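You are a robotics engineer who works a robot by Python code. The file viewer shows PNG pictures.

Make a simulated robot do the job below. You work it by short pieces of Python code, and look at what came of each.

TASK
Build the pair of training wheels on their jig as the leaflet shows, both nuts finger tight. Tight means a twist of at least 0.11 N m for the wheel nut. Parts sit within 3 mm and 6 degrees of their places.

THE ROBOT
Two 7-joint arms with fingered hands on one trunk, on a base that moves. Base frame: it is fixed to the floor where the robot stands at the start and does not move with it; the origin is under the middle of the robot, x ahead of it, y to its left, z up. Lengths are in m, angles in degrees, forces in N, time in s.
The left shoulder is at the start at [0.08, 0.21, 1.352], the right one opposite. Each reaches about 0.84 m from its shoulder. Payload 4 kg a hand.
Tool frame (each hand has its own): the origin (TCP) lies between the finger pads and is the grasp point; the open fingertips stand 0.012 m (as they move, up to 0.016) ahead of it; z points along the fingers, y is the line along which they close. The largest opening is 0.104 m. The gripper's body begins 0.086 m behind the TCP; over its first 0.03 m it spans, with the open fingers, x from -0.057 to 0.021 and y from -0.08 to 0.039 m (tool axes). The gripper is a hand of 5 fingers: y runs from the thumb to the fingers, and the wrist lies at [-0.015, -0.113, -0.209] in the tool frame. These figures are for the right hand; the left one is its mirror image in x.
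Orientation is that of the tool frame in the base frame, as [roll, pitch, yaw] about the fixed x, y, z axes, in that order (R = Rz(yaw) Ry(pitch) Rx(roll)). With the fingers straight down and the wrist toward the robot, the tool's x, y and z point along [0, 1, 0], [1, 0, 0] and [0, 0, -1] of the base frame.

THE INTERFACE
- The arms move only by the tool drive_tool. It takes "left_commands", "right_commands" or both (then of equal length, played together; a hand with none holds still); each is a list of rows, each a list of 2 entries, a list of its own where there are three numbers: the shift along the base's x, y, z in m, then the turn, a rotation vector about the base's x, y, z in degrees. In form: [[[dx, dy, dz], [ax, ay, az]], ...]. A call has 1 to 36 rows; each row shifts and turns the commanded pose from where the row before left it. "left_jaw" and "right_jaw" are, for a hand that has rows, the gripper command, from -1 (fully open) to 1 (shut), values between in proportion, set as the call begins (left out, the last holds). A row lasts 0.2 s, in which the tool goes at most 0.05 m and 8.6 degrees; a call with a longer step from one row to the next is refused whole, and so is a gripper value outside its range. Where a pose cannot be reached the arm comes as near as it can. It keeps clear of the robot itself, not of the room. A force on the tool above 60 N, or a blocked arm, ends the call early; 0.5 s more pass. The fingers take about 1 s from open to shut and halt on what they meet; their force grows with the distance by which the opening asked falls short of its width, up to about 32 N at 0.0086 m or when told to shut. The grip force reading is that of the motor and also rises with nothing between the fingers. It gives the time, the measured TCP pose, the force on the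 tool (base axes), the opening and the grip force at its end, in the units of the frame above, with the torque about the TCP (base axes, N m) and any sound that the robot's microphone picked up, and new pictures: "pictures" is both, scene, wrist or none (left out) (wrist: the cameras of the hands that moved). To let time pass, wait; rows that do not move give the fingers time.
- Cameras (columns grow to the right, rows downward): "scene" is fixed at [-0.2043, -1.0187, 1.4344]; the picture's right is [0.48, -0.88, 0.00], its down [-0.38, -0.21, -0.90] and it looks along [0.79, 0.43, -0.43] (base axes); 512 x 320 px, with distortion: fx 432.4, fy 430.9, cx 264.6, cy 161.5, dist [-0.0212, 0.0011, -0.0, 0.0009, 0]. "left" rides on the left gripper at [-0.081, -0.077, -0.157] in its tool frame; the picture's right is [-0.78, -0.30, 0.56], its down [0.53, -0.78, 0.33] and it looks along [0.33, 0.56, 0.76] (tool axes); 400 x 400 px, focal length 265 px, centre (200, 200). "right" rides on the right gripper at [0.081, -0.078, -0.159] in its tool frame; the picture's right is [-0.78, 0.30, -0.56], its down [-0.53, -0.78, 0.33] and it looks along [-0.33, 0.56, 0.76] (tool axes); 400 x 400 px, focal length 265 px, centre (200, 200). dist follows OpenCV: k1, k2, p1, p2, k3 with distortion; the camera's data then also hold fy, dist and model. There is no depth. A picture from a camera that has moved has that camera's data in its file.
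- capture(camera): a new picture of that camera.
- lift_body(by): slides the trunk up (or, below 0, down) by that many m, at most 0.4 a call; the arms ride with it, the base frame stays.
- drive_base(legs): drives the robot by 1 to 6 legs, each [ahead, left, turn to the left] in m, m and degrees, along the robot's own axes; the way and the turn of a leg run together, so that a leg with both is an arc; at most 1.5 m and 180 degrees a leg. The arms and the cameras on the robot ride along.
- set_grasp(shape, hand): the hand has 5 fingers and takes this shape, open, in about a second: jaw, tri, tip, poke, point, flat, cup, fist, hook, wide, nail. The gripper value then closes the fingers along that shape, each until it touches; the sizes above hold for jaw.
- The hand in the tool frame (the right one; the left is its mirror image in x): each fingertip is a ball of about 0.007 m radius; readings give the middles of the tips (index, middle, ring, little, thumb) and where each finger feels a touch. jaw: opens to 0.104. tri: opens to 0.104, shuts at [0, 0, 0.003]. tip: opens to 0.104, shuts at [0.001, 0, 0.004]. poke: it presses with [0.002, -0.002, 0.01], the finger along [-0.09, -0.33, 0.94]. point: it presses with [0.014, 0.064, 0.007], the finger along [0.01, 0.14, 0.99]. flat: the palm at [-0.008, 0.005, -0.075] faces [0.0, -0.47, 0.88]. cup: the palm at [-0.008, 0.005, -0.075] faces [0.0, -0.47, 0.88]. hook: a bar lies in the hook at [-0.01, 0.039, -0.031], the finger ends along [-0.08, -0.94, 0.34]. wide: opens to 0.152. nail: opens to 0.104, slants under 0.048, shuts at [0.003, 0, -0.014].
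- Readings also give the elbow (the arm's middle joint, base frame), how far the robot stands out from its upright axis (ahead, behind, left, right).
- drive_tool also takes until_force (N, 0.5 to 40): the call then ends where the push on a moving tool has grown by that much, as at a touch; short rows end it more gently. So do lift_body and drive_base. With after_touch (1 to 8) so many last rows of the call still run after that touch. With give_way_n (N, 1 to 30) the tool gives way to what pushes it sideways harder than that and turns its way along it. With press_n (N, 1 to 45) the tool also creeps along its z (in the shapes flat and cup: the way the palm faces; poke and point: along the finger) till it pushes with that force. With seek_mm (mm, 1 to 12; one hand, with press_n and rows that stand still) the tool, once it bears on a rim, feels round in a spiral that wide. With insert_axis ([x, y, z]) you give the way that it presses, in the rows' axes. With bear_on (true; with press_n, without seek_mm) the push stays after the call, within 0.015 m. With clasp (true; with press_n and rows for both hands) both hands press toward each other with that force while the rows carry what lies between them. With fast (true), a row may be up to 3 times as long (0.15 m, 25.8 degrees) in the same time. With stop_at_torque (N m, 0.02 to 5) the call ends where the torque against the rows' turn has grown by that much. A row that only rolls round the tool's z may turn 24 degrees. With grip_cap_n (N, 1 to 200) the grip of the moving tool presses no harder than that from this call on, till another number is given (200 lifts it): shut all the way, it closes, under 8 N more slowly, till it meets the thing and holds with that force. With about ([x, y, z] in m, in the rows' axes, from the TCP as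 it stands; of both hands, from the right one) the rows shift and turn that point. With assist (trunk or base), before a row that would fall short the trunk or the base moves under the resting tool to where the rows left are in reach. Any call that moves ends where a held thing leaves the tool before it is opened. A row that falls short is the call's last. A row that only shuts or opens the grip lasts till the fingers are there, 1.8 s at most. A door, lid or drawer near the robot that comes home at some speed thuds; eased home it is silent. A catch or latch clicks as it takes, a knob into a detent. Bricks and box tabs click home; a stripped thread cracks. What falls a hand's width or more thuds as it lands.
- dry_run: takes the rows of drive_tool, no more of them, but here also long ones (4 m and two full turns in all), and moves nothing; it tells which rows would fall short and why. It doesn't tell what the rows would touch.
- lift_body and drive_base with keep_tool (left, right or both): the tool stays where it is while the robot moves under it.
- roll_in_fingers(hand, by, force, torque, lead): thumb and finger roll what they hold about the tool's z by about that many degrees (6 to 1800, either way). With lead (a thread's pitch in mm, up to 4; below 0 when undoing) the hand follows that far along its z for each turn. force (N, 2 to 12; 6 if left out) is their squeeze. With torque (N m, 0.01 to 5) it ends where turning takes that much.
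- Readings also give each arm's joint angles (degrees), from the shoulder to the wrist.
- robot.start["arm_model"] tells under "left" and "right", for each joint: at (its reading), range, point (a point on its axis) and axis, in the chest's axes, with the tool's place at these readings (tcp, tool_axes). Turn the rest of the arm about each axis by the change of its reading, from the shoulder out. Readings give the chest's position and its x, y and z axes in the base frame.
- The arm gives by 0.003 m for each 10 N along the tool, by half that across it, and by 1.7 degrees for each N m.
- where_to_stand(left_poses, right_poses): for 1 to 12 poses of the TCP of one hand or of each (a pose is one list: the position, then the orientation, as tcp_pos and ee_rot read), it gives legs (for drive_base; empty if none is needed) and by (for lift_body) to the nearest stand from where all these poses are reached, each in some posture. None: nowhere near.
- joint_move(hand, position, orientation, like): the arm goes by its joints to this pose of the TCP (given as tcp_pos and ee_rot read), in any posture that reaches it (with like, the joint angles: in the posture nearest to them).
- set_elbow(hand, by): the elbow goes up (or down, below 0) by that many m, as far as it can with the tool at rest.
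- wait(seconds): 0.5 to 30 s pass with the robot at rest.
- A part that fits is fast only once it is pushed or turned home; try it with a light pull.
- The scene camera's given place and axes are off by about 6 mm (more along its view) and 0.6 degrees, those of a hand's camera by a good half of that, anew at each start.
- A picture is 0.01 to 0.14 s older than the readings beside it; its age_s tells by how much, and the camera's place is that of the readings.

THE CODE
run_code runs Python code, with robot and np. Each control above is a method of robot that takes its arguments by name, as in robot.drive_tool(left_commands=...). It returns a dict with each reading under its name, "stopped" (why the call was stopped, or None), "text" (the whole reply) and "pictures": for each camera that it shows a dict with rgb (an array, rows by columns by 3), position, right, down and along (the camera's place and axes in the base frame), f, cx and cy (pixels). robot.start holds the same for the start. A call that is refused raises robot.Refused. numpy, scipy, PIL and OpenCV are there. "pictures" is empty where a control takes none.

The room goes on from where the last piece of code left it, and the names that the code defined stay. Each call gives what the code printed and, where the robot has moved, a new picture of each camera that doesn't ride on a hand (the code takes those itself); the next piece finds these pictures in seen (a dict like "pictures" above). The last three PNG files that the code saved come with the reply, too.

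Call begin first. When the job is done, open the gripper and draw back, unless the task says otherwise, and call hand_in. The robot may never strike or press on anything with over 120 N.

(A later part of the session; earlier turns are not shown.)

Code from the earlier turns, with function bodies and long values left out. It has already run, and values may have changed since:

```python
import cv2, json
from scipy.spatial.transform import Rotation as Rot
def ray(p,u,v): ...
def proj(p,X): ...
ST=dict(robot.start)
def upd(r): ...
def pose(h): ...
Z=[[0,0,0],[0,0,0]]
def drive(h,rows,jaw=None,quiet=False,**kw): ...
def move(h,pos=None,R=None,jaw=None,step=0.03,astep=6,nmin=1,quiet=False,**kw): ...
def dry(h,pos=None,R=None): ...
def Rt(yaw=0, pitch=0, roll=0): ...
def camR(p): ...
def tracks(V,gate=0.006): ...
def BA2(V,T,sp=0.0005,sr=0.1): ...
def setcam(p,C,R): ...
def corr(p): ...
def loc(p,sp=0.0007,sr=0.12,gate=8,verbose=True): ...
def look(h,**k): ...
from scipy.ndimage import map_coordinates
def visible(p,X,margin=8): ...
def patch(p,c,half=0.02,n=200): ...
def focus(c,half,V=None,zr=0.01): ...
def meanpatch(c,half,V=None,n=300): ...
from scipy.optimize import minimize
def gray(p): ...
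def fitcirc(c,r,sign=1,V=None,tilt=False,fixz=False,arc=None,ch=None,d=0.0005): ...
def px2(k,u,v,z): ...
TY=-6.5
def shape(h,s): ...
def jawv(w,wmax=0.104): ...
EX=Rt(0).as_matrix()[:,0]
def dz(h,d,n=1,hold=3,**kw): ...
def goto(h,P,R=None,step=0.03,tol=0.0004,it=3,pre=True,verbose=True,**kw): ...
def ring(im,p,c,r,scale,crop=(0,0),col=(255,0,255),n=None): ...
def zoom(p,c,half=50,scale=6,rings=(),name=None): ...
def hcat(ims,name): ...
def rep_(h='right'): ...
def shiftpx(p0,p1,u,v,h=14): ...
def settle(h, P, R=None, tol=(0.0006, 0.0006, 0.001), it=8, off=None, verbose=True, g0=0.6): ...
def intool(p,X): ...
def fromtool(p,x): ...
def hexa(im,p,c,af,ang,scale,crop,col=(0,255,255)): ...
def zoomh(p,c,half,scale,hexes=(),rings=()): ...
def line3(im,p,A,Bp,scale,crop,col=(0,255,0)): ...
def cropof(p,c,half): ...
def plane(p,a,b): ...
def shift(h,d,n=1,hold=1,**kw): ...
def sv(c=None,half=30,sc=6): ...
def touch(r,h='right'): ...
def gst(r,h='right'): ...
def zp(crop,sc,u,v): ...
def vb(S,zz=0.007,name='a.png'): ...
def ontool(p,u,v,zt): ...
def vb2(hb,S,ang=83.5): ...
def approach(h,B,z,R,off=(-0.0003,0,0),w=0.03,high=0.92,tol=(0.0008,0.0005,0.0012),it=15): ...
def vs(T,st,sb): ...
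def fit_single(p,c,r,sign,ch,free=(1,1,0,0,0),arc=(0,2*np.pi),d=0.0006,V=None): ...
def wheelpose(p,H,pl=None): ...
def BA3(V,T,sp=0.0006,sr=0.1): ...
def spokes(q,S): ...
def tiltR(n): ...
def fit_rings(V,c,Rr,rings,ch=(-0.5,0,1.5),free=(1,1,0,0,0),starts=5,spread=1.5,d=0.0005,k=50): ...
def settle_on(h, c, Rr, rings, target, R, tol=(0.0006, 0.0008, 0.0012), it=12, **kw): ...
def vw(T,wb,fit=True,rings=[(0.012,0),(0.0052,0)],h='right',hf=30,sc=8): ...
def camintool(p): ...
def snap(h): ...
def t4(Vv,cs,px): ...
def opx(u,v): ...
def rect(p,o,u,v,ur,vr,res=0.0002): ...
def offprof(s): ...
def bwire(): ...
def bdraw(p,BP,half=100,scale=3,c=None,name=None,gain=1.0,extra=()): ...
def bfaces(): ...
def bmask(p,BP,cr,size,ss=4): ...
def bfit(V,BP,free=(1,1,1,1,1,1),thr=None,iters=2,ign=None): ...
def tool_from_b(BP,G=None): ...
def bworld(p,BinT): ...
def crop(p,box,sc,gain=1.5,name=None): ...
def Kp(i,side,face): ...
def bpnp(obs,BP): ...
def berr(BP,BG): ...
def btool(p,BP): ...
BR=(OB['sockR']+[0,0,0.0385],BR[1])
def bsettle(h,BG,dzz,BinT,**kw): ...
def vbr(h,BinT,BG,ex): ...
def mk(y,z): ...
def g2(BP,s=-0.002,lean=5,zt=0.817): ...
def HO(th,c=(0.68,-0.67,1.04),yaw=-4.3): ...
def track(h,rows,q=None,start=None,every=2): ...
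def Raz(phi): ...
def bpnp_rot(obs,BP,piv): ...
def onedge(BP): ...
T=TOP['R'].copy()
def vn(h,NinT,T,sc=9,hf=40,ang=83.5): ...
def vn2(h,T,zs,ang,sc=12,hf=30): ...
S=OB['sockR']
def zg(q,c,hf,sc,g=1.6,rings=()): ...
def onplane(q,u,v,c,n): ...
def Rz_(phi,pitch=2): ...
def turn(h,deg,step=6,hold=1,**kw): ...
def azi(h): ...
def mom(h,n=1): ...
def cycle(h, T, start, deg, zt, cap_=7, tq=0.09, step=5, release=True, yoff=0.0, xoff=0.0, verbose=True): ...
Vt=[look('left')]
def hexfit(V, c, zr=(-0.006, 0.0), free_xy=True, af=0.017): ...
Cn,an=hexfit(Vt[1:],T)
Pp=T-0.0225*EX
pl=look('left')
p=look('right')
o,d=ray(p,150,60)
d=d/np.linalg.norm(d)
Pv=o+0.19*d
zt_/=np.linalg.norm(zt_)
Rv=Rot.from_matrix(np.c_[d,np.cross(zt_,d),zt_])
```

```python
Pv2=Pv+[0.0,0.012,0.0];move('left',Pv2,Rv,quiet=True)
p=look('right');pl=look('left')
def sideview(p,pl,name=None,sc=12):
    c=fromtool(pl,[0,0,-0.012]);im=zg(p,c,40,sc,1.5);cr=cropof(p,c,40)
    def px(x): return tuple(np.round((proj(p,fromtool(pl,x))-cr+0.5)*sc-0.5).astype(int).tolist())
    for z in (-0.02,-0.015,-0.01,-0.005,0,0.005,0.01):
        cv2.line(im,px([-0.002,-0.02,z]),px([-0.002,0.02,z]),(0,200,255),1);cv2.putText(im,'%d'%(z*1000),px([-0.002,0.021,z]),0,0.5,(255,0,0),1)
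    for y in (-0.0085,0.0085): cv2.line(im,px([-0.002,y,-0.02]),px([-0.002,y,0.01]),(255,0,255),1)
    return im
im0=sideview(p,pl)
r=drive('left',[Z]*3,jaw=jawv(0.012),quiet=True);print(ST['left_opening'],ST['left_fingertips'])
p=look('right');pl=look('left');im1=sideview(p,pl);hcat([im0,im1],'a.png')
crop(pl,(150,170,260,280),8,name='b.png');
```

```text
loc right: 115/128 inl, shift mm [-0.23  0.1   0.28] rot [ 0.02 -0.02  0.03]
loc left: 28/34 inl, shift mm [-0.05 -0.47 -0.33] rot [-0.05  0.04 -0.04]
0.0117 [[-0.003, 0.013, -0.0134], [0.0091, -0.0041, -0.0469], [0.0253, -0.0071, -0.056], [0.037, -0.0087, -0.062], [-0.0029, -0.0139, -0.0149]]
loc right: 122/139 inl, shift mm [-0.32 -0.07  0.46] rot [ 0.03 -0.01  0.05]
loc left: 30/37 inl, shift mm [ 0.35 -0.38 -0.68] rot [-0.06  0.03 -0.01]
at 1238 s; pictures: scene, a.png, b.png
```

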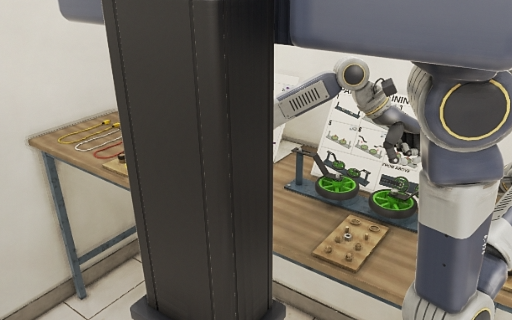

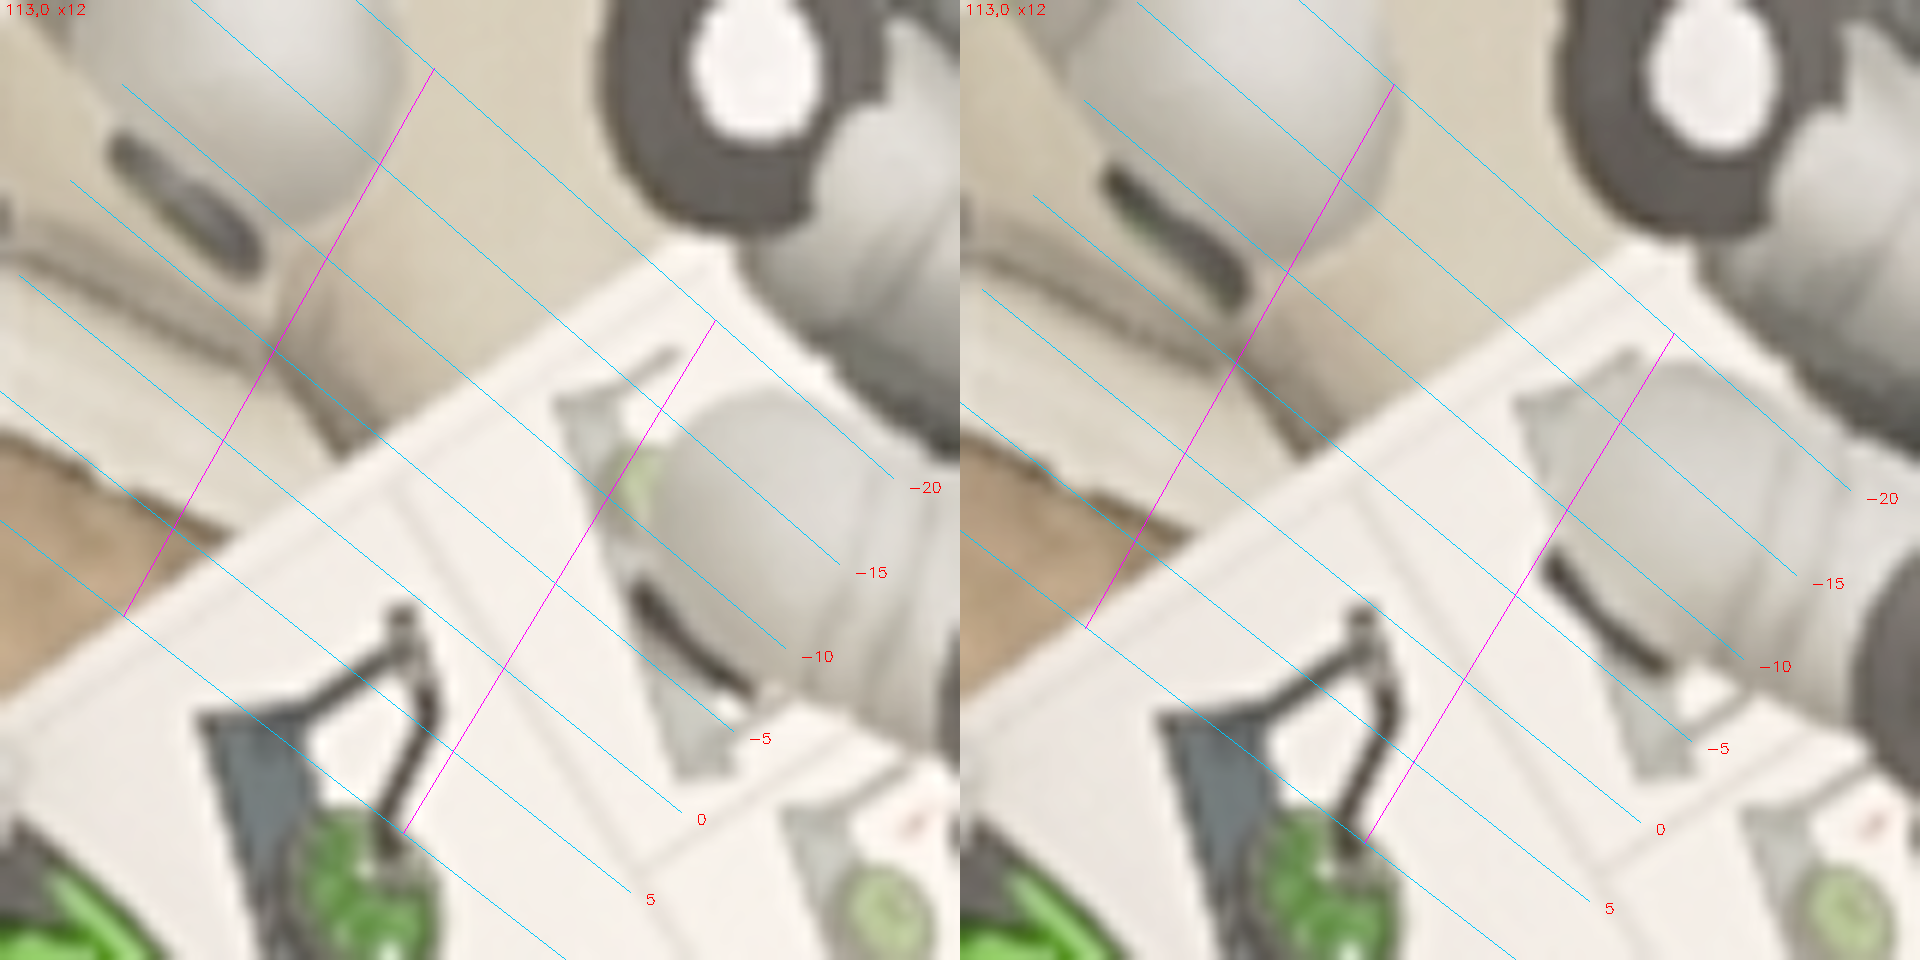

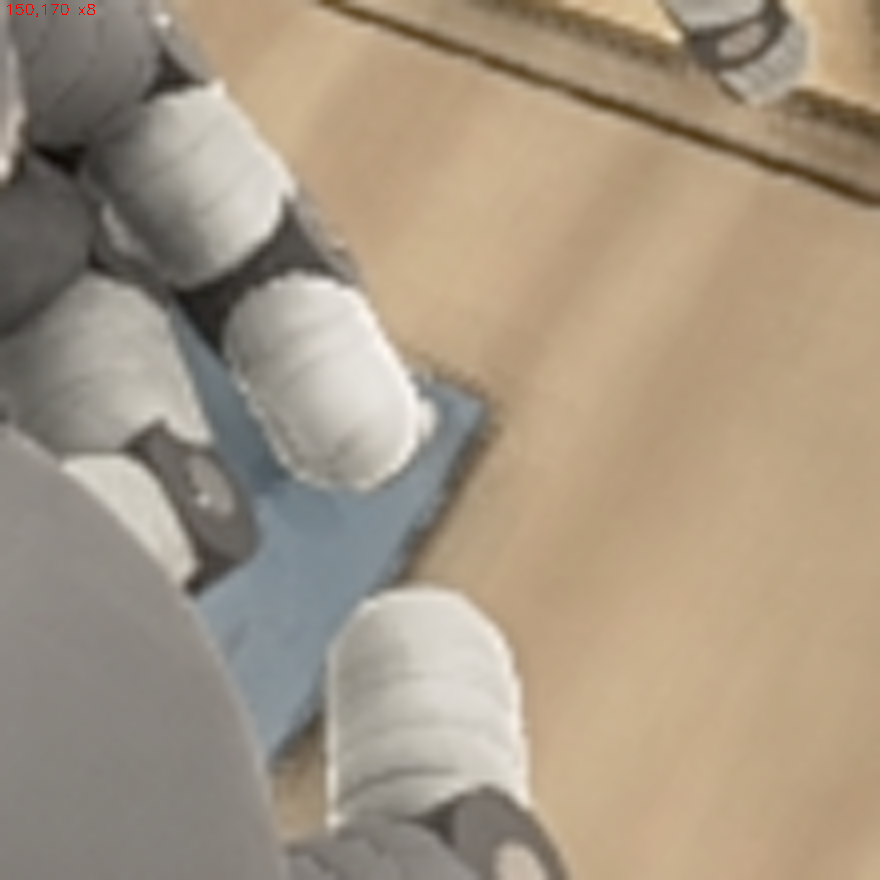

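```python
r=drive('left',[Z]*3,jaw=jawv(0.027),quiet=True);print(ST['left_opening'],ST['left_fingertips'])
def Rz_(phi,pitch=0): return Rt(phi-TY,pitch)
offL=np.array([-0.0027,0,0])
move('left',[0.76,-0.82,0.97],Rz_(10),quiet=True);move('left',[T[0],T[1]+0.002,0.91],Rz_(25),step=0.02,quiet=True)
pl=settle('left',T+[0,0,0.003],Rz_(25),tol=(0.0007,0.0007,0.002),off=offL)
r=drive('left',[[[0,0,-0.003],[0,0,0]]]*6+[Z],until_force=3,quiet=True)
pl=settle('left',T+[0,0,-0.0178],Rz_(25),tol=(0.0004,0.0004,0.0005),off=offL)
im0=zoomh(pl,T-[0,0,0.005],30,10,[(Cn,0.017,an)],[(T,0.005)])
r=drive('left',[Z]*4,jaw=1,grip_cap_n=7);gst(r,'left')
pl=look('left');p=look('right');hcat([im0,zoomh(pl,T-[0,0,0.005],30,10,[(Cn,0.017,an)],[(T,0.005)]),zg(p,T-[0,0,0.005],25,12)],'a.png')
```

```text
0.0262 [[-0.0013, 0.0207, -0.0141], [0.0091, -0.0041, -0.0469], [0.0253, -0.0071, -0.056], [0.037, -0.0087, -0.062], [-0.0034, -0.0203, -0.0151]]
settle left [ 0.825  -0.8261  0.884 ] [0.1 0.1 0.1] loc [[-2.4, -0.6, -27.5], [0.9, -0.1, 1.6], [0.1, -0.1, -0.7]]
settle left [ 0.8248 -0.8261  0.8627] [ 0.1 -0.3 -0.2] loc [[-0.8, -0.0, -2.8], [-0.0, -0.4, -1.2], [0.3, 0.2, -1.2], [0.4, 0.5, -0.6], [0.8, -0.2, 0.1], [0.3, -0.0, -0.2]]
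left t=1253.1 pos [ 0.8251 -0.8261  0.8622] rot [-179.8, -0.1, 115.2] F [0.6, 0.0, 0.7] M [0.01, 0.0, -0.01] open 0.0121 grip 7.3
   > left_mean force: [0.66, 0.48, 0.29]
   > left_touch: [[-0.0014, 0.0074, -0.0103], -, -, -, [-0.0022, -0.0091, -0.0141]]
   > right_mean force: [0.05, 0.09, 0.04]
   > left joints allow a turn about the tool's z of: [130.0, -30.0]
  t 1253.1 open 0.0121 grip 7.3 tips [-0.003, 0.0129, -0.0121] [-0.003, -0.0159, -0.0148] ['left_touch: [[-0.0014, 0.0074, -0.0103], -, -, -, [-0.0022, -0.0091, -0.0141]]'] ['left_mean force: [0.66, 0.48, 0.29]']
loc left: 55/116 inl, shift mm [-0.1   0.22 -0.37] rot [-0.09  0.08 -0.13]
loc right: 71/83 inl, shift mm [-0.22  0.11  0.35] rot [ 0.   -0.02  0.05]
at 1253 s; pictures: scene, a.png
```

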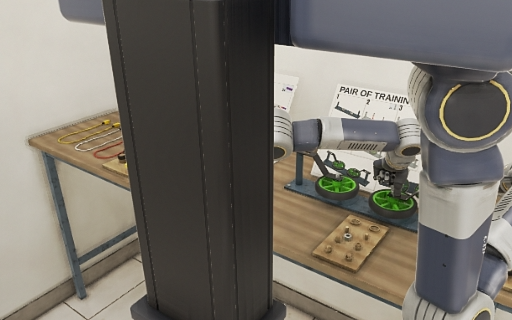

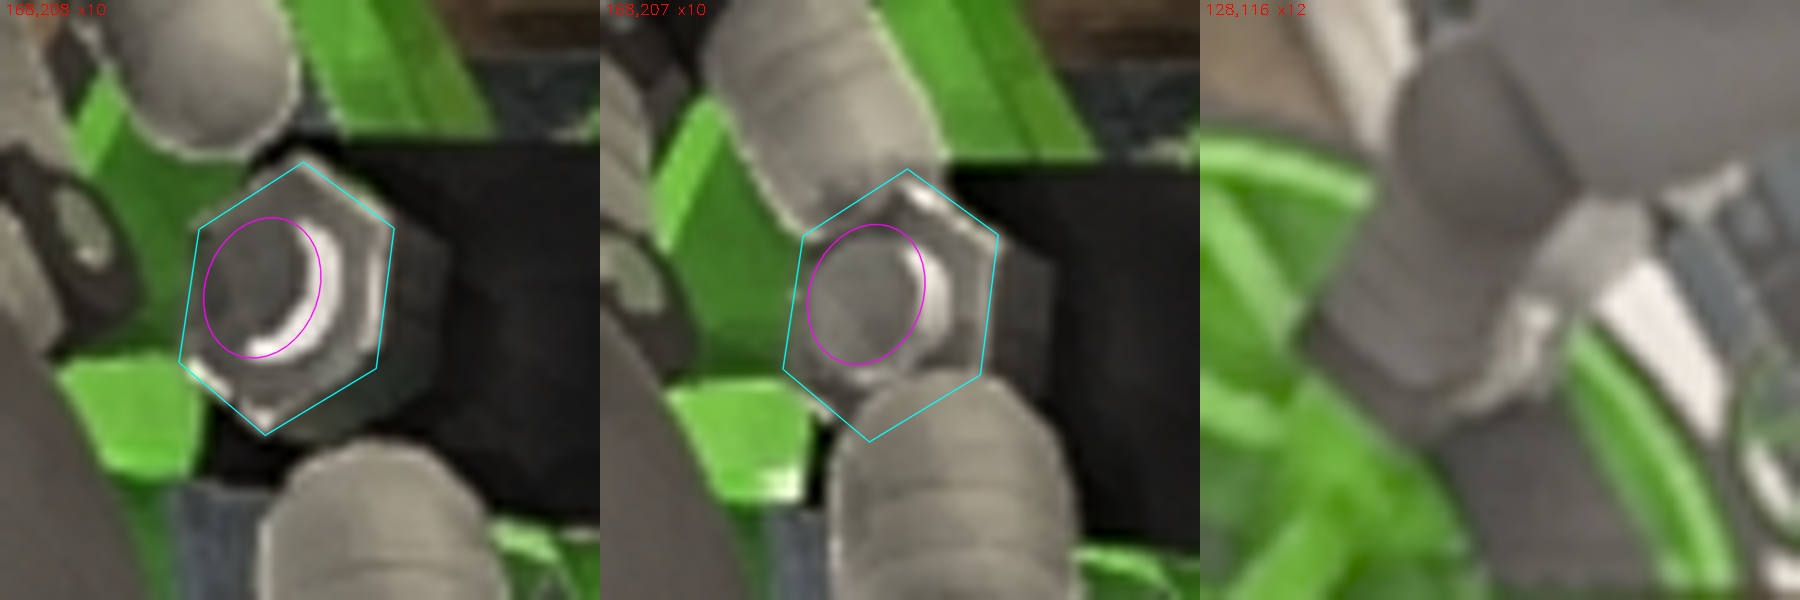

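```python
def turnabout(h,deg,off,step=5,hold=1,**kw):
    n=int(np.ceil(abs(deg)/step));ab=pose(h)[1].apply(off)
    return drive(h,[[[0,0,0],[0,0,deg/n]]]*n+[Z]*hold,about=[float(x) for x in ab],**kw)
r=turnabout('left',-60,offL,hold=3,stop_at_torque=0.09);gst(r,'left')
pl=look('left');im0=zoomh(pl,T-[0,0,0.005],30,10,[(Cn,0.017,an)],[(T,0.005)])
if ST['left_opening']>0.009:
    r=drive('left',[Z]*2,jaw=jawv(0.027),quiet=True)
pl=look('left');p=look('right');hcat([im0,zoomh(pl,T-[0,0,0.005],30,10,[(Cn,0.017,an)],[(T,0.005)]),zg(p,T-[0,0,0.005],25,12)],'a.png')
```

```text
left t=1256.3 pos [ 0.8283 -0.8263  0.8629] rot [-179.9, 0.1, 55.2] F [0.7, 0.0, -0.2] M [0.02, -0.02, -0.02] open 0.0117 grip 7.1
   > left_mean force: [0.58, 0.1, -0.08]
   > left_touch: [[-0.0016, 0.0082, -0.0116], -, -, -, [-0.0019, -0.0096, -0.0133]]
   > right_mean force: [0.18, 0.03, -0.04]
   > left joints allow a turn about the tool's z of: [60.0, -90.0]
  t 1256.3 open 0.0117 grip 7.1 tips [-0.003, 0.0129, -0.0121] [-0.003, -0.0159, -0.0148] ['left_touch: [[-0.0016, 0.0082, -0.0116], -, -, -, [-0.0019, -0.0096, -0.0133]]'] ['left_mean force: [0.58, 0.1, -0.08]']
loc left: 24/35 inl, shift mm [-0.13  0.72 -0.04] rot [ 0.02  0.   -0.03]
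loc left: 21/33 inl, shift mm [-0.18  0.61 -0.05] rot [ 0.   -0.01  0.01]
loc right: 99/113 inl, shift mm [-0.46 -0.03  0.5 ] rot [0.02 0.   0.06]
at 1258 s; pictures: scene, a.png
```

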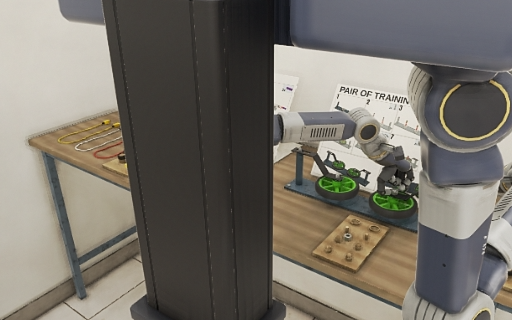

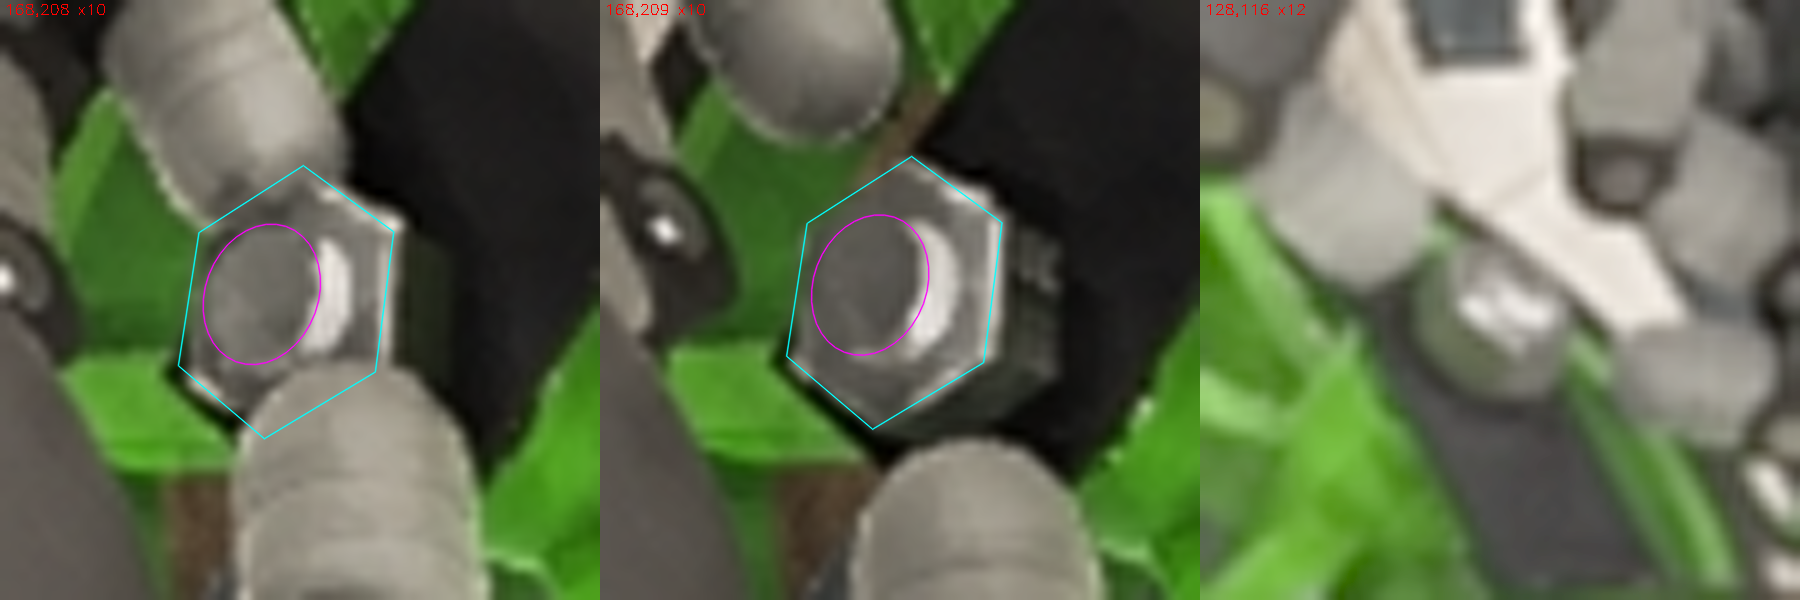

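```python
def ncycle(h,T,an,ztop,deg=60,cap_=7,tq=0.09,step=5,release=True,centre=22,zmin=-0.0055,pitch=3,hold=1):
    m=-1 if h=='left' else 1;off=np.array([0.0027*m,-0.0007,-0.0135])
    start=centre+((an+30-centre+30)%60-30)
    back=start-azi(h)
    if abs(back)>1:
        n=int(np.ceil(abs(back)/10));ab=[float(x) for x in pose(h)[1].apply(off)]
        r=drive(h,[[[0,0,0.002],[0,0,0]]]+[[[0,0,0],[0,0,back/n]]]*n,quiet=True,about=ab)
        if r['stopped']: return 'windback '+r['stopped']
    zp_=max(ztop-0.0015,zmin)
    q=settle(h,T+[0,0,zp_],Rz_(start,pitch),tol=(0.0005,0.0005,0.0005),off=off,verbose=False,it=12)
    e=fromtool(q,off)-T
    r=drive(h,[Z]*3,jaw=1,grip_cap_n=min(cap_,7),quiet=True)
    if cap_>7 and ST[h+'_opening']>0.009: r=drive(h,[Z]*3,jaw=1,grip_cap_n=cap_,quiet=True)
    tp=np.array(ST[h+'_fingertips'])
    s='az %.0f pinch-T %s open %.4f tips %s %s F %s'%(start,np.round(e*1000,1),ST[h+'_opening'],np.round(tp[0]*1000,1),np.round(tp[4]*1000,1),ST[h+'_mean force'])
    if r['stopped'] or not 0.009<ST[h+'_opening']<0.018 or abs(tp[0,0]-off[0])>0.004 or abs(tp[4,0]-off[0])>0.004: print(s);return 'bad grip'
    a0=azi(h);r=turnabout(h,-deg,off,step=step,hold=hold,stop_at_torque=tq,quiet=True);tp=np.array(ST[h+'_fingertips'])
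    print(s,'| turned %.1f Mz %.2f F %s open %.4f tips %s %s'%(a0-azi(h),ST[h+'_moment'][2],ST[h+'_ft_force'],ST[h+'_opening'],np.round(tp[0]*1000,1),np.round(tp[4]*1000,1)))
    if r['stopped'] or ST[h+'_opening']<0.009: return 'stop '+str(r['stopped'])
    if release: r=drive(h,[Z]*2,jaw=jawv(0.027),quiet=True)
    return None
def hexfit1(q,T,z0,an0,q2=None):
    # own camera: absolute edge contrast, centre held near T
    V=[q]+([q2] if q2 else []);Gs=[cv2.GaussianBlur(v['rgb'].astype(np.float32),(0,0),0.5) for v in V];af=0.017;t=np.linspace(-0.38,0.38,7)*af/np.sqrt(3)
    def cost(x):
        C=T+[x[0]/1000,x[1]/1000,z0];th=np.radians(x[2]+30+60*np.arange(6));Nn=np.c_[np.cos(th),np.sin(th),0*th];Tt=np.c_[-np.sin(th),np.cos(th),0*th]
        P=(C+Nn[:,None]*af/2+Tt[:,None]*t[None,:,None]).reshape(-1,3);N_=np.repeat(Nn,7,0);s=0
        for v,g in zip(V,Gs):
            a=proj(v,P-0.0005*N_);b=proj(v,P+0.0007*N_)
            df=np.stack([map_coordinates(g[...,k],a.T[::-1],order=1)-map_coordinates(g[...,k],b.T[::-1],order=1) for k in range(3)],1)
            s+=np.mean(np.tanh(np.linalg.norm(df,axis=1)/50))
        return -s/len(V)+0.005*(x[0]**2+x[1]**2)
    best=None
    for a0 in an0+np.arange(-20,40,20):
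        x0=np.array([0,0,a0]);s=minimize(cost,x0,method='Nelder-Mead',options=dict(initial_simplex=x0+np.vstack([np.zeros(3),np.diag([.6,.6,5])]),xatol=0.05,fatol=1e-4))
        if best is None or s.fun<best.fun: best=s
    x=best.x;a=(x[2]+30)%60-30;print('   hex xy',np.round(x[:2],1),'az %.1f score %.2f'%(a,-best.fun));return T+[x[0]/1000,x[1]/1000,z0],a
zt_n=-0.00285;Cn,an=hexfit1(pl,T,zt_n,an);ims=[]
for k in range(4):
    st_=ncycle('left',T,an,zt_n);zt_n-=0.00025
    q=look('left',verbose=False)
    if not st_: Cn,an=hexfit1(q,T,zt_n,an)
    ims.append(zoomh(q,T-[0,0,0.005],28,8,[(Cn,0.017,an)],[(T,0.005)]))
    if st_ or np.linalg.norm((Cn-T)[:2])>0.0015: print(st_);break
hcat(ims,'c.png')
```

```text
hex xy [-0.3 -0.3] az 2.7 score 0.79
az 33 pinch-T [-0.4  0.1 -4.8] open 0.0117 tips [ -3.8  13.4 -13. ] [ -2.2 -14.9 -15.4] F [0.34, 0.42, -0.01] | turned 60.0 Mz 0.03 F [-0.9, -0.1, 0.1] open 0.0114 tips [ -2.7  12.  -12.6] [ -2.2 -14.9 -15.4]
   hex xy [-0.2 -0.3] az 5.6 score 0.81
az 36 pinch-T [ 0.3 -0.2 -4.6] open 0.0119 tips [ -2.9  12.9 -13.1] [ -3.3 -15.  -14.7] F [0.06, 0.22, 0.1] | turned 60.2 Mz 0.01 F [-0.7, -0.4, -0.3] open 0.0113 tips [ -2.9  12.9 -13.1] [ -3.3 -15.  -14.7]
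   hex xy [-0.3 -0.2] az 7.4 score 0.81
az 37 pinch-T [-0.   0.3 -5.2] open 0.0115 tips [ -3.6  12.6 -13.7] [ -3.1 -14.5 -14.8] F [-0.3, 0.11, 0.42] | turned 60.1 Mz 0.01 F [-1.5, -0.1, -0.6] open 0.0113 tips [ -3.2  12.  -12.4] [ -3.1 -14.5 -14.8]
   hex xy [-0.3  0.5] az 12.6 score 0.83
az 43 pinch-T [-0.3 -0.4 -5.1] open 0.0119 tips [ -2.3  12.9 -12.8] [ -3.  -14.6 -14.5] F [0.02, 0.19, 0.64] | turned 60.0 Mz 0.04 F [-1.6, -0.2, 1.8] open 0.0111 tips [ -2.3  12.9 -12.8] [ -2.3 -15.6 -14.7]
   hex xy [-0.5 -0.7] az 7.9 score 0.80
at 1306 s; pictures: scene, c.png
```

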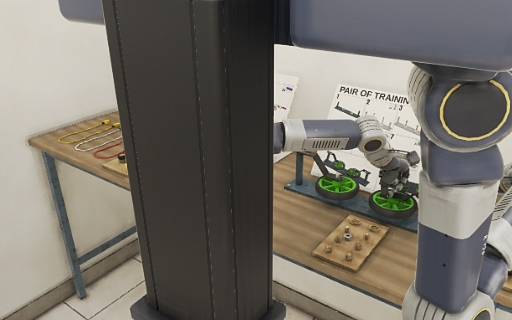

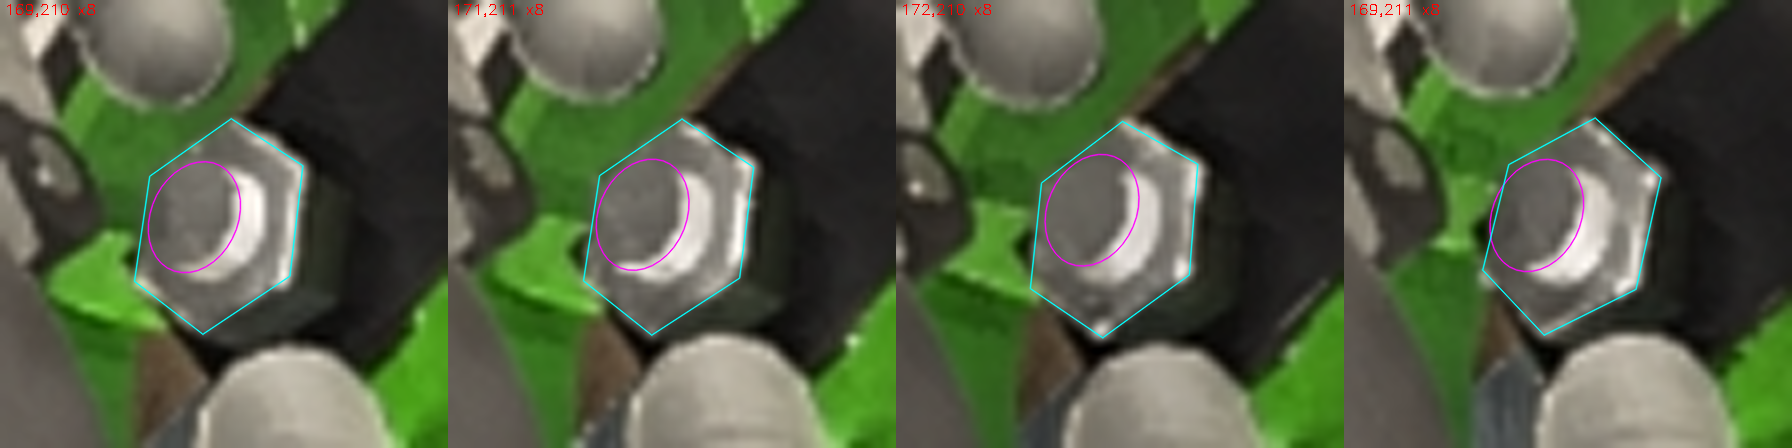

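```python
def runs(h,T,n,**kw):
    global zt_n,an,Cn
    ims=[];st_=None
    for k in range(n):
        st_=ncycle(h,T,an,zt_n,**kw)
        q=look(h,verbose=False)
        if not st_: zt_n-=0.00025;Cn,an=hexfit1(q,T,zt_n,an)
        ims.append(zoomh(q,T-[0,0,0.005],28,7,[(Cn,0.017,an)],[(T,0.005)]))
        if st_ or np.linalg.norm((Cn-T)[:2])>0.0015: print(st_);break
    hcat(ims[-4:],'c.png');print('nut top est',zt_n);return st_
st_=runs('left',T,4,zmin=-0.005,tq=0.08,centre=20)
```

```text
az 38 pinch-T [ 0.2 -0.4 -5.5] open 0.0121 tips [ -3.2  13.5 -12.9] [ -3.5 -15.1 -15. ] F [0.21, 0.01, 0.25] | turned 60.2 Mz 0.02 F [-1.4, -0.9, 0.3] open 0.0116 tips [ -3.2  13.5 -12.9] [ -3.5 -15.1 -15. ]
   hex xy [-0.4  0.2] az 13.4 score 0.83
az 43 pinch-T [ 0.2 -0.5 -4.9] open 0.0113 tips [ -2.3  13.4 -12.7] [ -2.  -14.  -14.9] F [0.24, -0.01, 0.18] | turned 60.0 Mz 0.05 F [0.6, 0.1, 0.0] open 0.0114 tips [ -2.3  13.4 -12.7] [ -2.9 -14.8 -15.6]
   hex xy [-0.2 -0.2] az 17.6 score 0.88
az 48 pinch-T [-0.1  0.2 -5. ] open 0.0113 tips [ -4.   12.9 -14. ] [ -2.6 -15.4 -14.9] F [-0.07, 0.03, 0.46] | turned 60.2 Mz 0.03 F [-0.5, 0.2, 1.1] open 0.0112 tips [ -4.   12.9 -14. ] [ -2.6 -15.4 -14.9]
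   hex xy [ 0.4 -0.2] az 22.1 score 0.80
az -8 pinch-T [ 0.5 -0.2 -4.6] open 0.0122 tips [ -2.7  13.3 -12.5] [ -3.  -14.5 -14.6] F [-0.21, 0.29, 0.18] | turned 60.1 Mz -0.01 F [-0.1, 0.3, 1.6] open 0.0113 tips [ -2.7  13.3 -12.5] [ -3.  -14.5 -14.6]
   hex xy [0.1 0.2] az 25.5 score 0.87
nut top est -0.004850000000000002
at 1354 s; pictures: scene, c.png
```

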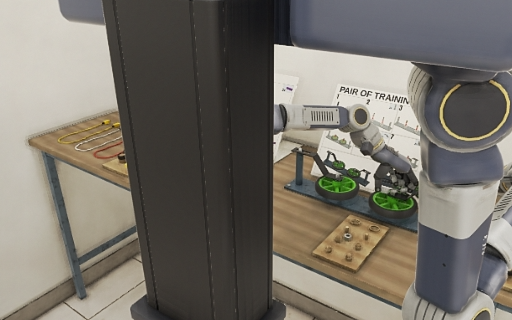

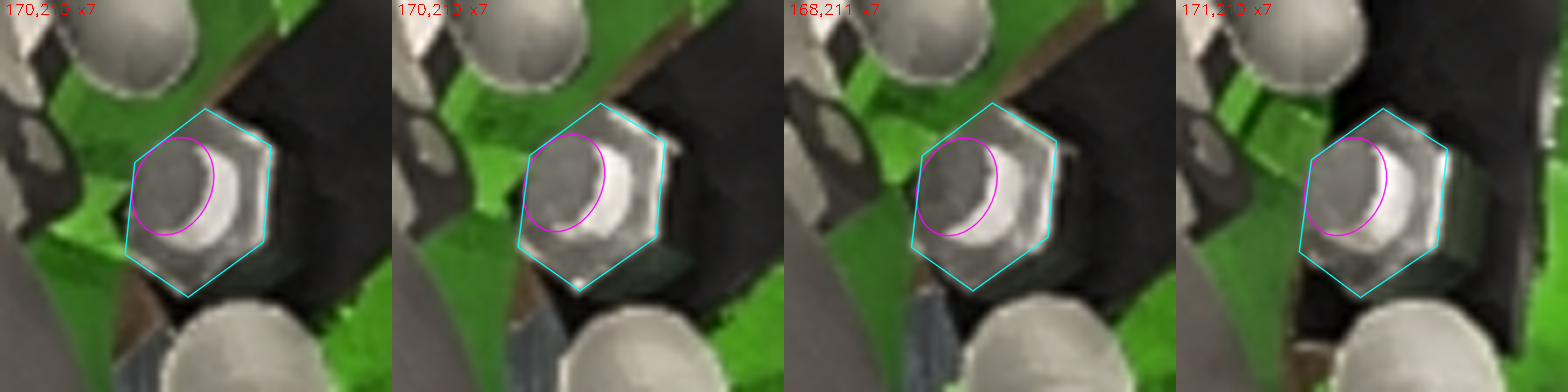

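```python
st_=runs('left',T,4,zmin=-0.005,tq=0.08,centre=22,step=4)
```

```text
left t=1368.3 pos [ 0.8298 -0.8272  0.861 ] rot [177.2, 0.3, 25.6] F [-0.2, -0.5, 1.3] M [-0.02, 0.06, 0.08] open 0.0116 grip 7.7 STOP: stopped in row 16 (left hand): the torque grew by the amount asked; the commanded pose is now the measured one
   > left_touch: [[-0.0037, 0.0077, -0.0118], -, -, -, [-0.0015, -0.0106, -0.0088]]
   > left joints allow a turn about the tool's z of: [40.0, -130.0]
   > stopped in row 16 (left hand): the torque grew by the amount asked; the commanded pose is now the measured one
az -5 pinch-T [-0.1 -0.4 -4.7] open 0.0117 tips [ -4.   12.7 -12.6] [ -2.7 -15.1 -15. ] F [0.28, -0.05, 0.4] | turned 60.2 Mz 0.08 F [-0.2, -0.5, 1.3] open 0.0116 tips [ -4.   12.7 -12.6] [ -2.7 -15.1 -15. ]
stop stopped in row 16 (left hand): the torque grew by the amount asked; the commanded pose is now the measured one
nut top est -0.004850000000000002
at 1368 s; pictures: scene, c.png
```

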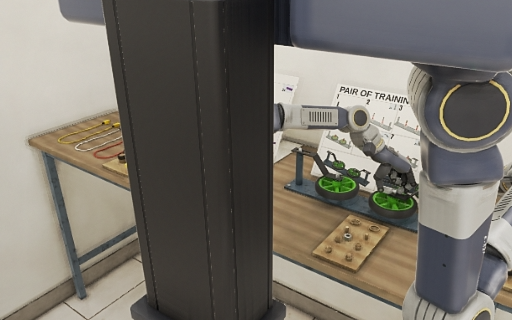

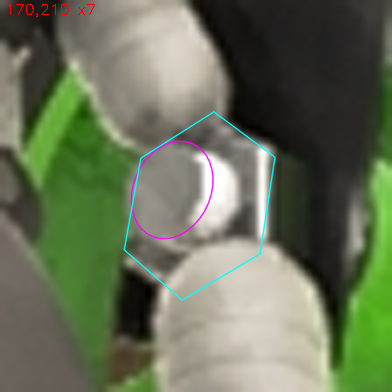

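```python
def mz(h,n=6):
    v=[]
    for i in range(n): upd(robot.wait(seconds=0.5));v.append(ST[h+'_moment']+ST[h+'_mean force'])
    v=np.array(v);print('  M mean',np.round(v[:,:3].mean(0),3),'Mz',v[:,2],'F',np.round(v[:,3:].mean(0),2),'open',ST[h+'_opening'],'grip',ST[h+'_finger_force'],ST[h+'_fingertips'][0],ST[h+'_fingertips'][4]);return v[:,2].mean()
mz('left',3)
r=drive('left',[Z]*2,jaw=jawv(0.027),quiet=True);mz('left',6)
q=look('left');p=look('right');zt_n-=0.0002;Cn,an=hexfit1(q,T,zt_n,an)
hcat([zoomh(q,T-[0,0,0.005],30,10,[(Cn,0.017,an)],[(T,0.005)]),zoomh(p,T-[0,0,0.005],25,12,[(Cn,0.017,an)],[(T,0.005)])],'c.png')
```

```text
M mean [0.013 0.023 0.097] Mz [0.11 0.1  0.08] F [-0.14  0.18  0.24] open 0.0119 grip 7.1 [-0.004, 0.0127, -0.0126] [-0.0027, -0.0151, -0.015]
  M mean [-0.    -0.005 -0.007] Mz [-0.01 -0.02  0.    0.    0.01 -0.02] F [ 0.04 -0.04 -0.15] open 0.0263 grip 0.0 [-0.002, 0.0204, -0.0131] [-0.002, -0.0217, -0.0144]
loc left: 24/33 inl, shift mm [ 0.76  0.27 -1.18] rot [ 0.08 -0.02  0.  ]
loc right: 96/106 inl, shift mm [-0.45  0.08  0.47] rot [0.04 0.01 0.05]
   hex xy [0.1 0.2] az -28.2 score 0.83
at 1375 s; pictures: scene, c.png
```

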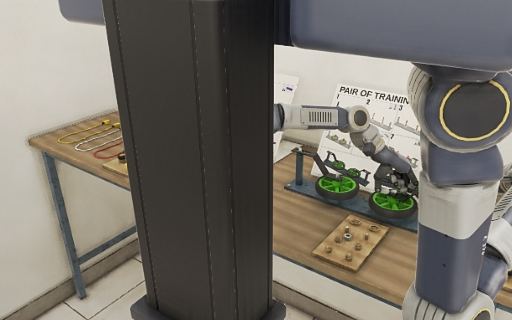

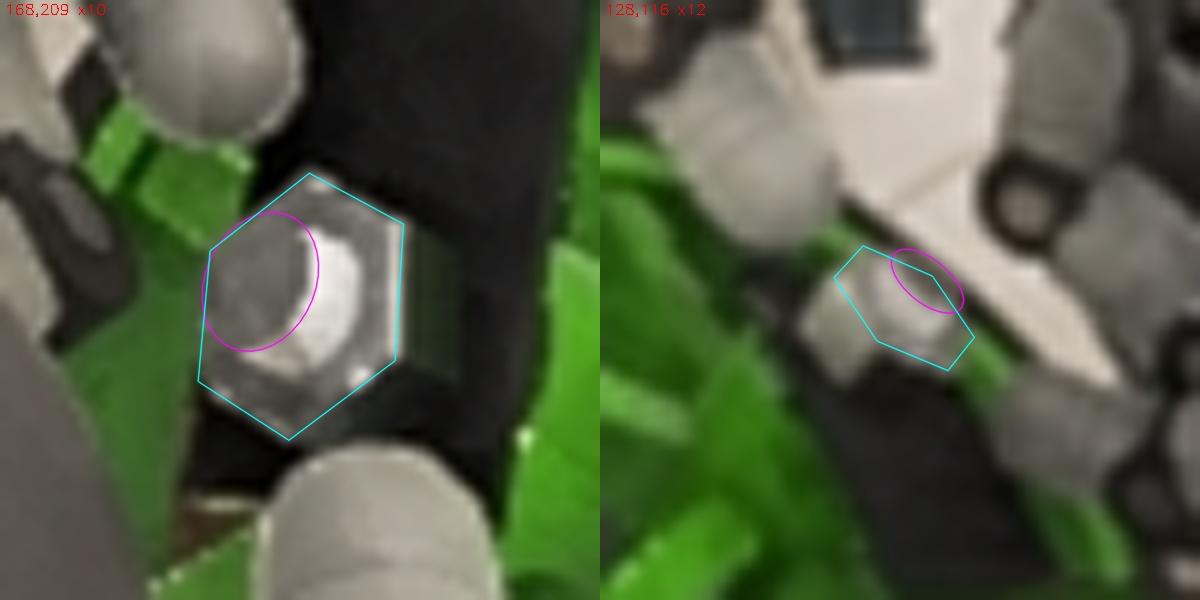

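```python
st_=ncycle('left',T,an,zt_n,deg=24,cap_=13,tq=0.14,step=1.5,release=False,centre=5,zmin=-0.005);print(st_)
mz('left',4)
q=look('left');p=look('right');C2,an2=hexfit1(q,T,zt_n,an);print(azi('left'))
hcat([zoomh(q,T-[0,0,0.005],30,10,[(C2,0.017,an2)],[(T,0.005)]),zoomh(p,T-[0,0,0.005],25,12,[(C2,0.017,an2)],[(T,0.005)])],'c.png')
```

```text
az 2 pinch-T [ 0.4 -0.3 -4.5] open 0.0109 tips [ -3.6  10.8 -13.3] [ -2.4 -15.  -15.1] F [-0.99, 0.45, 1.48] | turned 23.7 Mz 0.14 F [-1.5, -0.7, 1.6] open 0.0109 tips [ -3.6  10.8 -13.3] [ -4.3 -15.  -15.2]
None
  M mean [0.008 0.053 0.145] Mz [0.17 0.13 0.15 0.13] F [-0.86 -1.09  2.1 ] open 0.0109 grip 13.5 [-0.0036, 0.0108, -0.0133] [-0.0043, -0.015, -0.0152]
loc left: 37/62 inl, shift mm [-0.71  0.03 -0.12] rot [ 0.03  0.03 -0.05]
loc right: 96/110 inl, shift mm [-0.31  0.12  0.2 ] rot [ 0.01 -0.03  0.04]
   hex xy [1.6 0.1] az 4.0 score 0.64
-21.89440913487528
at 1388 s; pictures: scene, c.png
```

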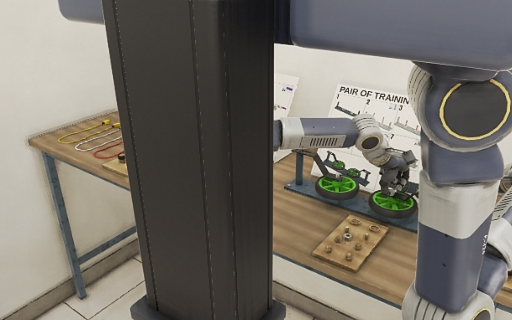

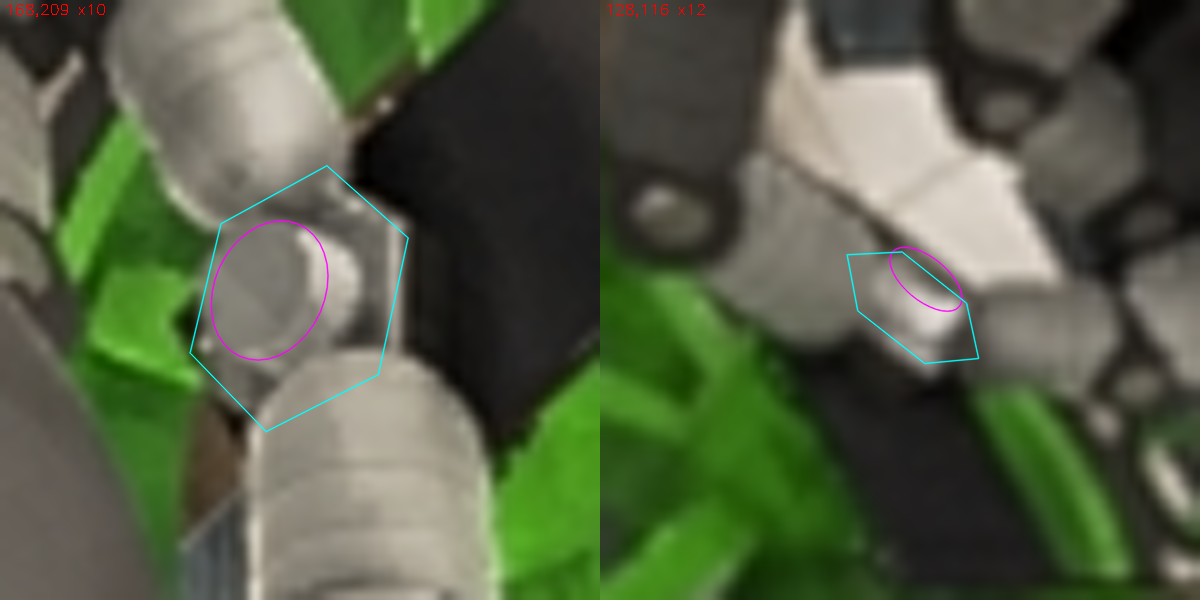

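```python
offp=np.array([-0.0027,-0.0007,-0.0135])
for k in range(3):
    r=turnabout('left',-4,offp,step=1,hold=1,stop_at_torque=0.08,quiet=True);m=mz('left',4);print(azi('left'),r['stopped'])
    if m>0.18 or r['stopped'] or ST['left_opening']<0.009 or abs(ST['left_fingertips'][0][0]+0.0027)>0.004: break
q=look('left');p=look('right')
hcat([zoomh(q,T-[0,0,0.005],30,10,[],[(T,0.005)]),zoomh(p,T-[0,0,0.005],50,6,[],[(T,0.005),(S+[0,0,0.025],0.0516)])],'c.png')
```

```text
M mean [0.04  0.025 0.05 ] Mz [0.05 0.06 0.04 0.05] F [-1.99 -1.74  2.18] open 0.0113 grip 12.8 [-0.0031, 0.0122, -0.0124] [-0.0009, -0.0148, -0.0151]
-26.389518465546068 None
  M mean [0.04 0.06 0.06] Mz [0.09 0.04 0.05 0.06] F [-1.19 -0.92  2.21] open 0.0113 grip 12.4 [-0.0031, 0.0112, -0.0132] [-0.0034, -0.0145, -0.0152]
-30.189868457751988 None
  M mean [0.038 0.035 0.148] Mz [0.11 0.15 0.17 0.16] F [-2.24 -1.1   3.3 ] open 0.0115 grip 13.2 [-0.0031, 0.0112, -0.0132] [-0.0033, -0.0152, -0.0146]
-34.09475922474703 None
loc left: 27/43 inl, shift mm [-0.27  0.37 -0.61] rot [ 0.05  0.11 -0.05]
loc right: 94/109 inl, shift mm [-0.36 -0.01  0.09] rot [ 0.02 -0.04  0.05]
at 1399 s; pictures: scene, c.png
```

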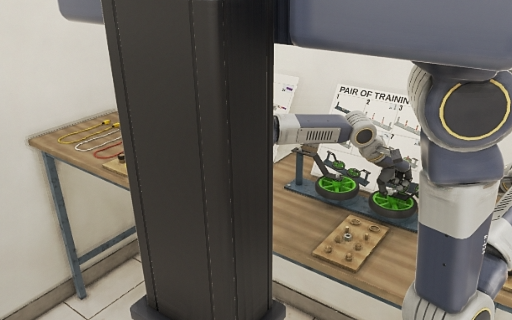

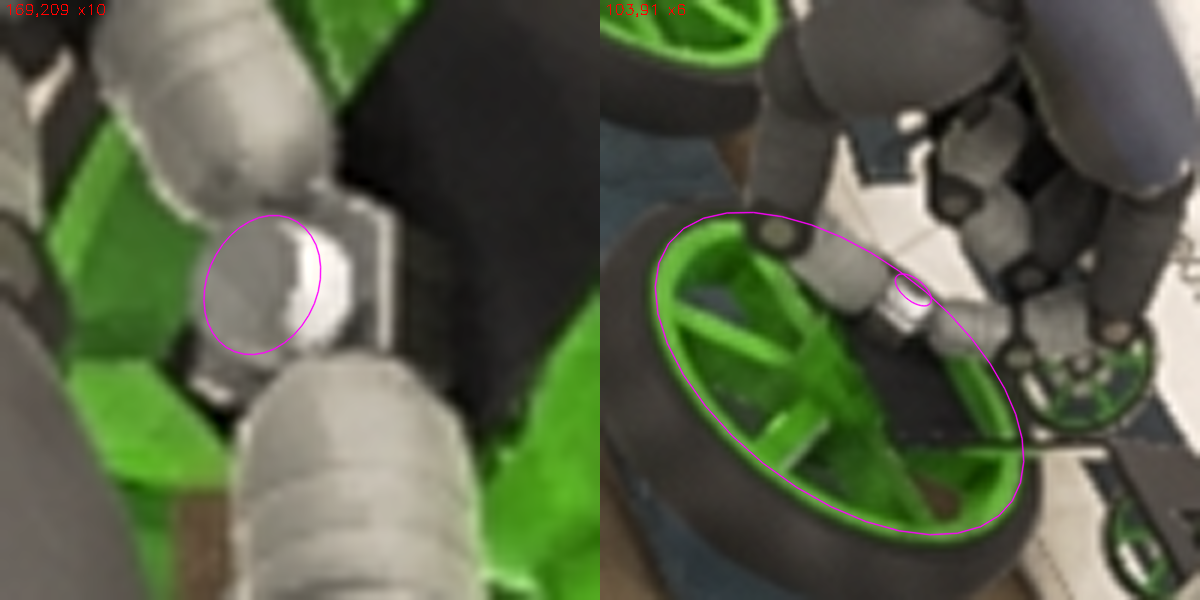

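```python
r=drive('left',[Z]*2,jaw=jawv(0.027),quiet=True);print(r['text'].count('sound'))
q=look('left');p=look('right');an_prev=an;Cn,an=hexfit1(q,T,zt_n,an);print('nut turned',(an_prev-an)%60,'hand turned 36')
hcat([zoomh(q,T-[0,0,0.005],30,10,[(Cn,0.017,an)],[(T,0.005)]),zoomh(p,T-[0,0,0.005],25,12,[(Cn,0.017,an),(Cn-[0,0,0.008],0.017,an,(255,255,0))],[(T,0.005)])],'c.png')
bdraw(q,BR,150,3,gain=1.4,name='a.png');
```

```text
0
loc left: 25/37 inl, shift mm [-0.52  0.7  -0.56] rot [0.05 0.02 0.05]
loc right: 108/126 inl, shift mm [-0.45  0.    0.49] rot [ 0.02 -0.    0.04]
   hex xy [0.1 0.1] az 1.2 score 0.85
nut turned 30.52093445142967 hand turned 36
at 1401 s; pictures: scene, c.png, a.png
```

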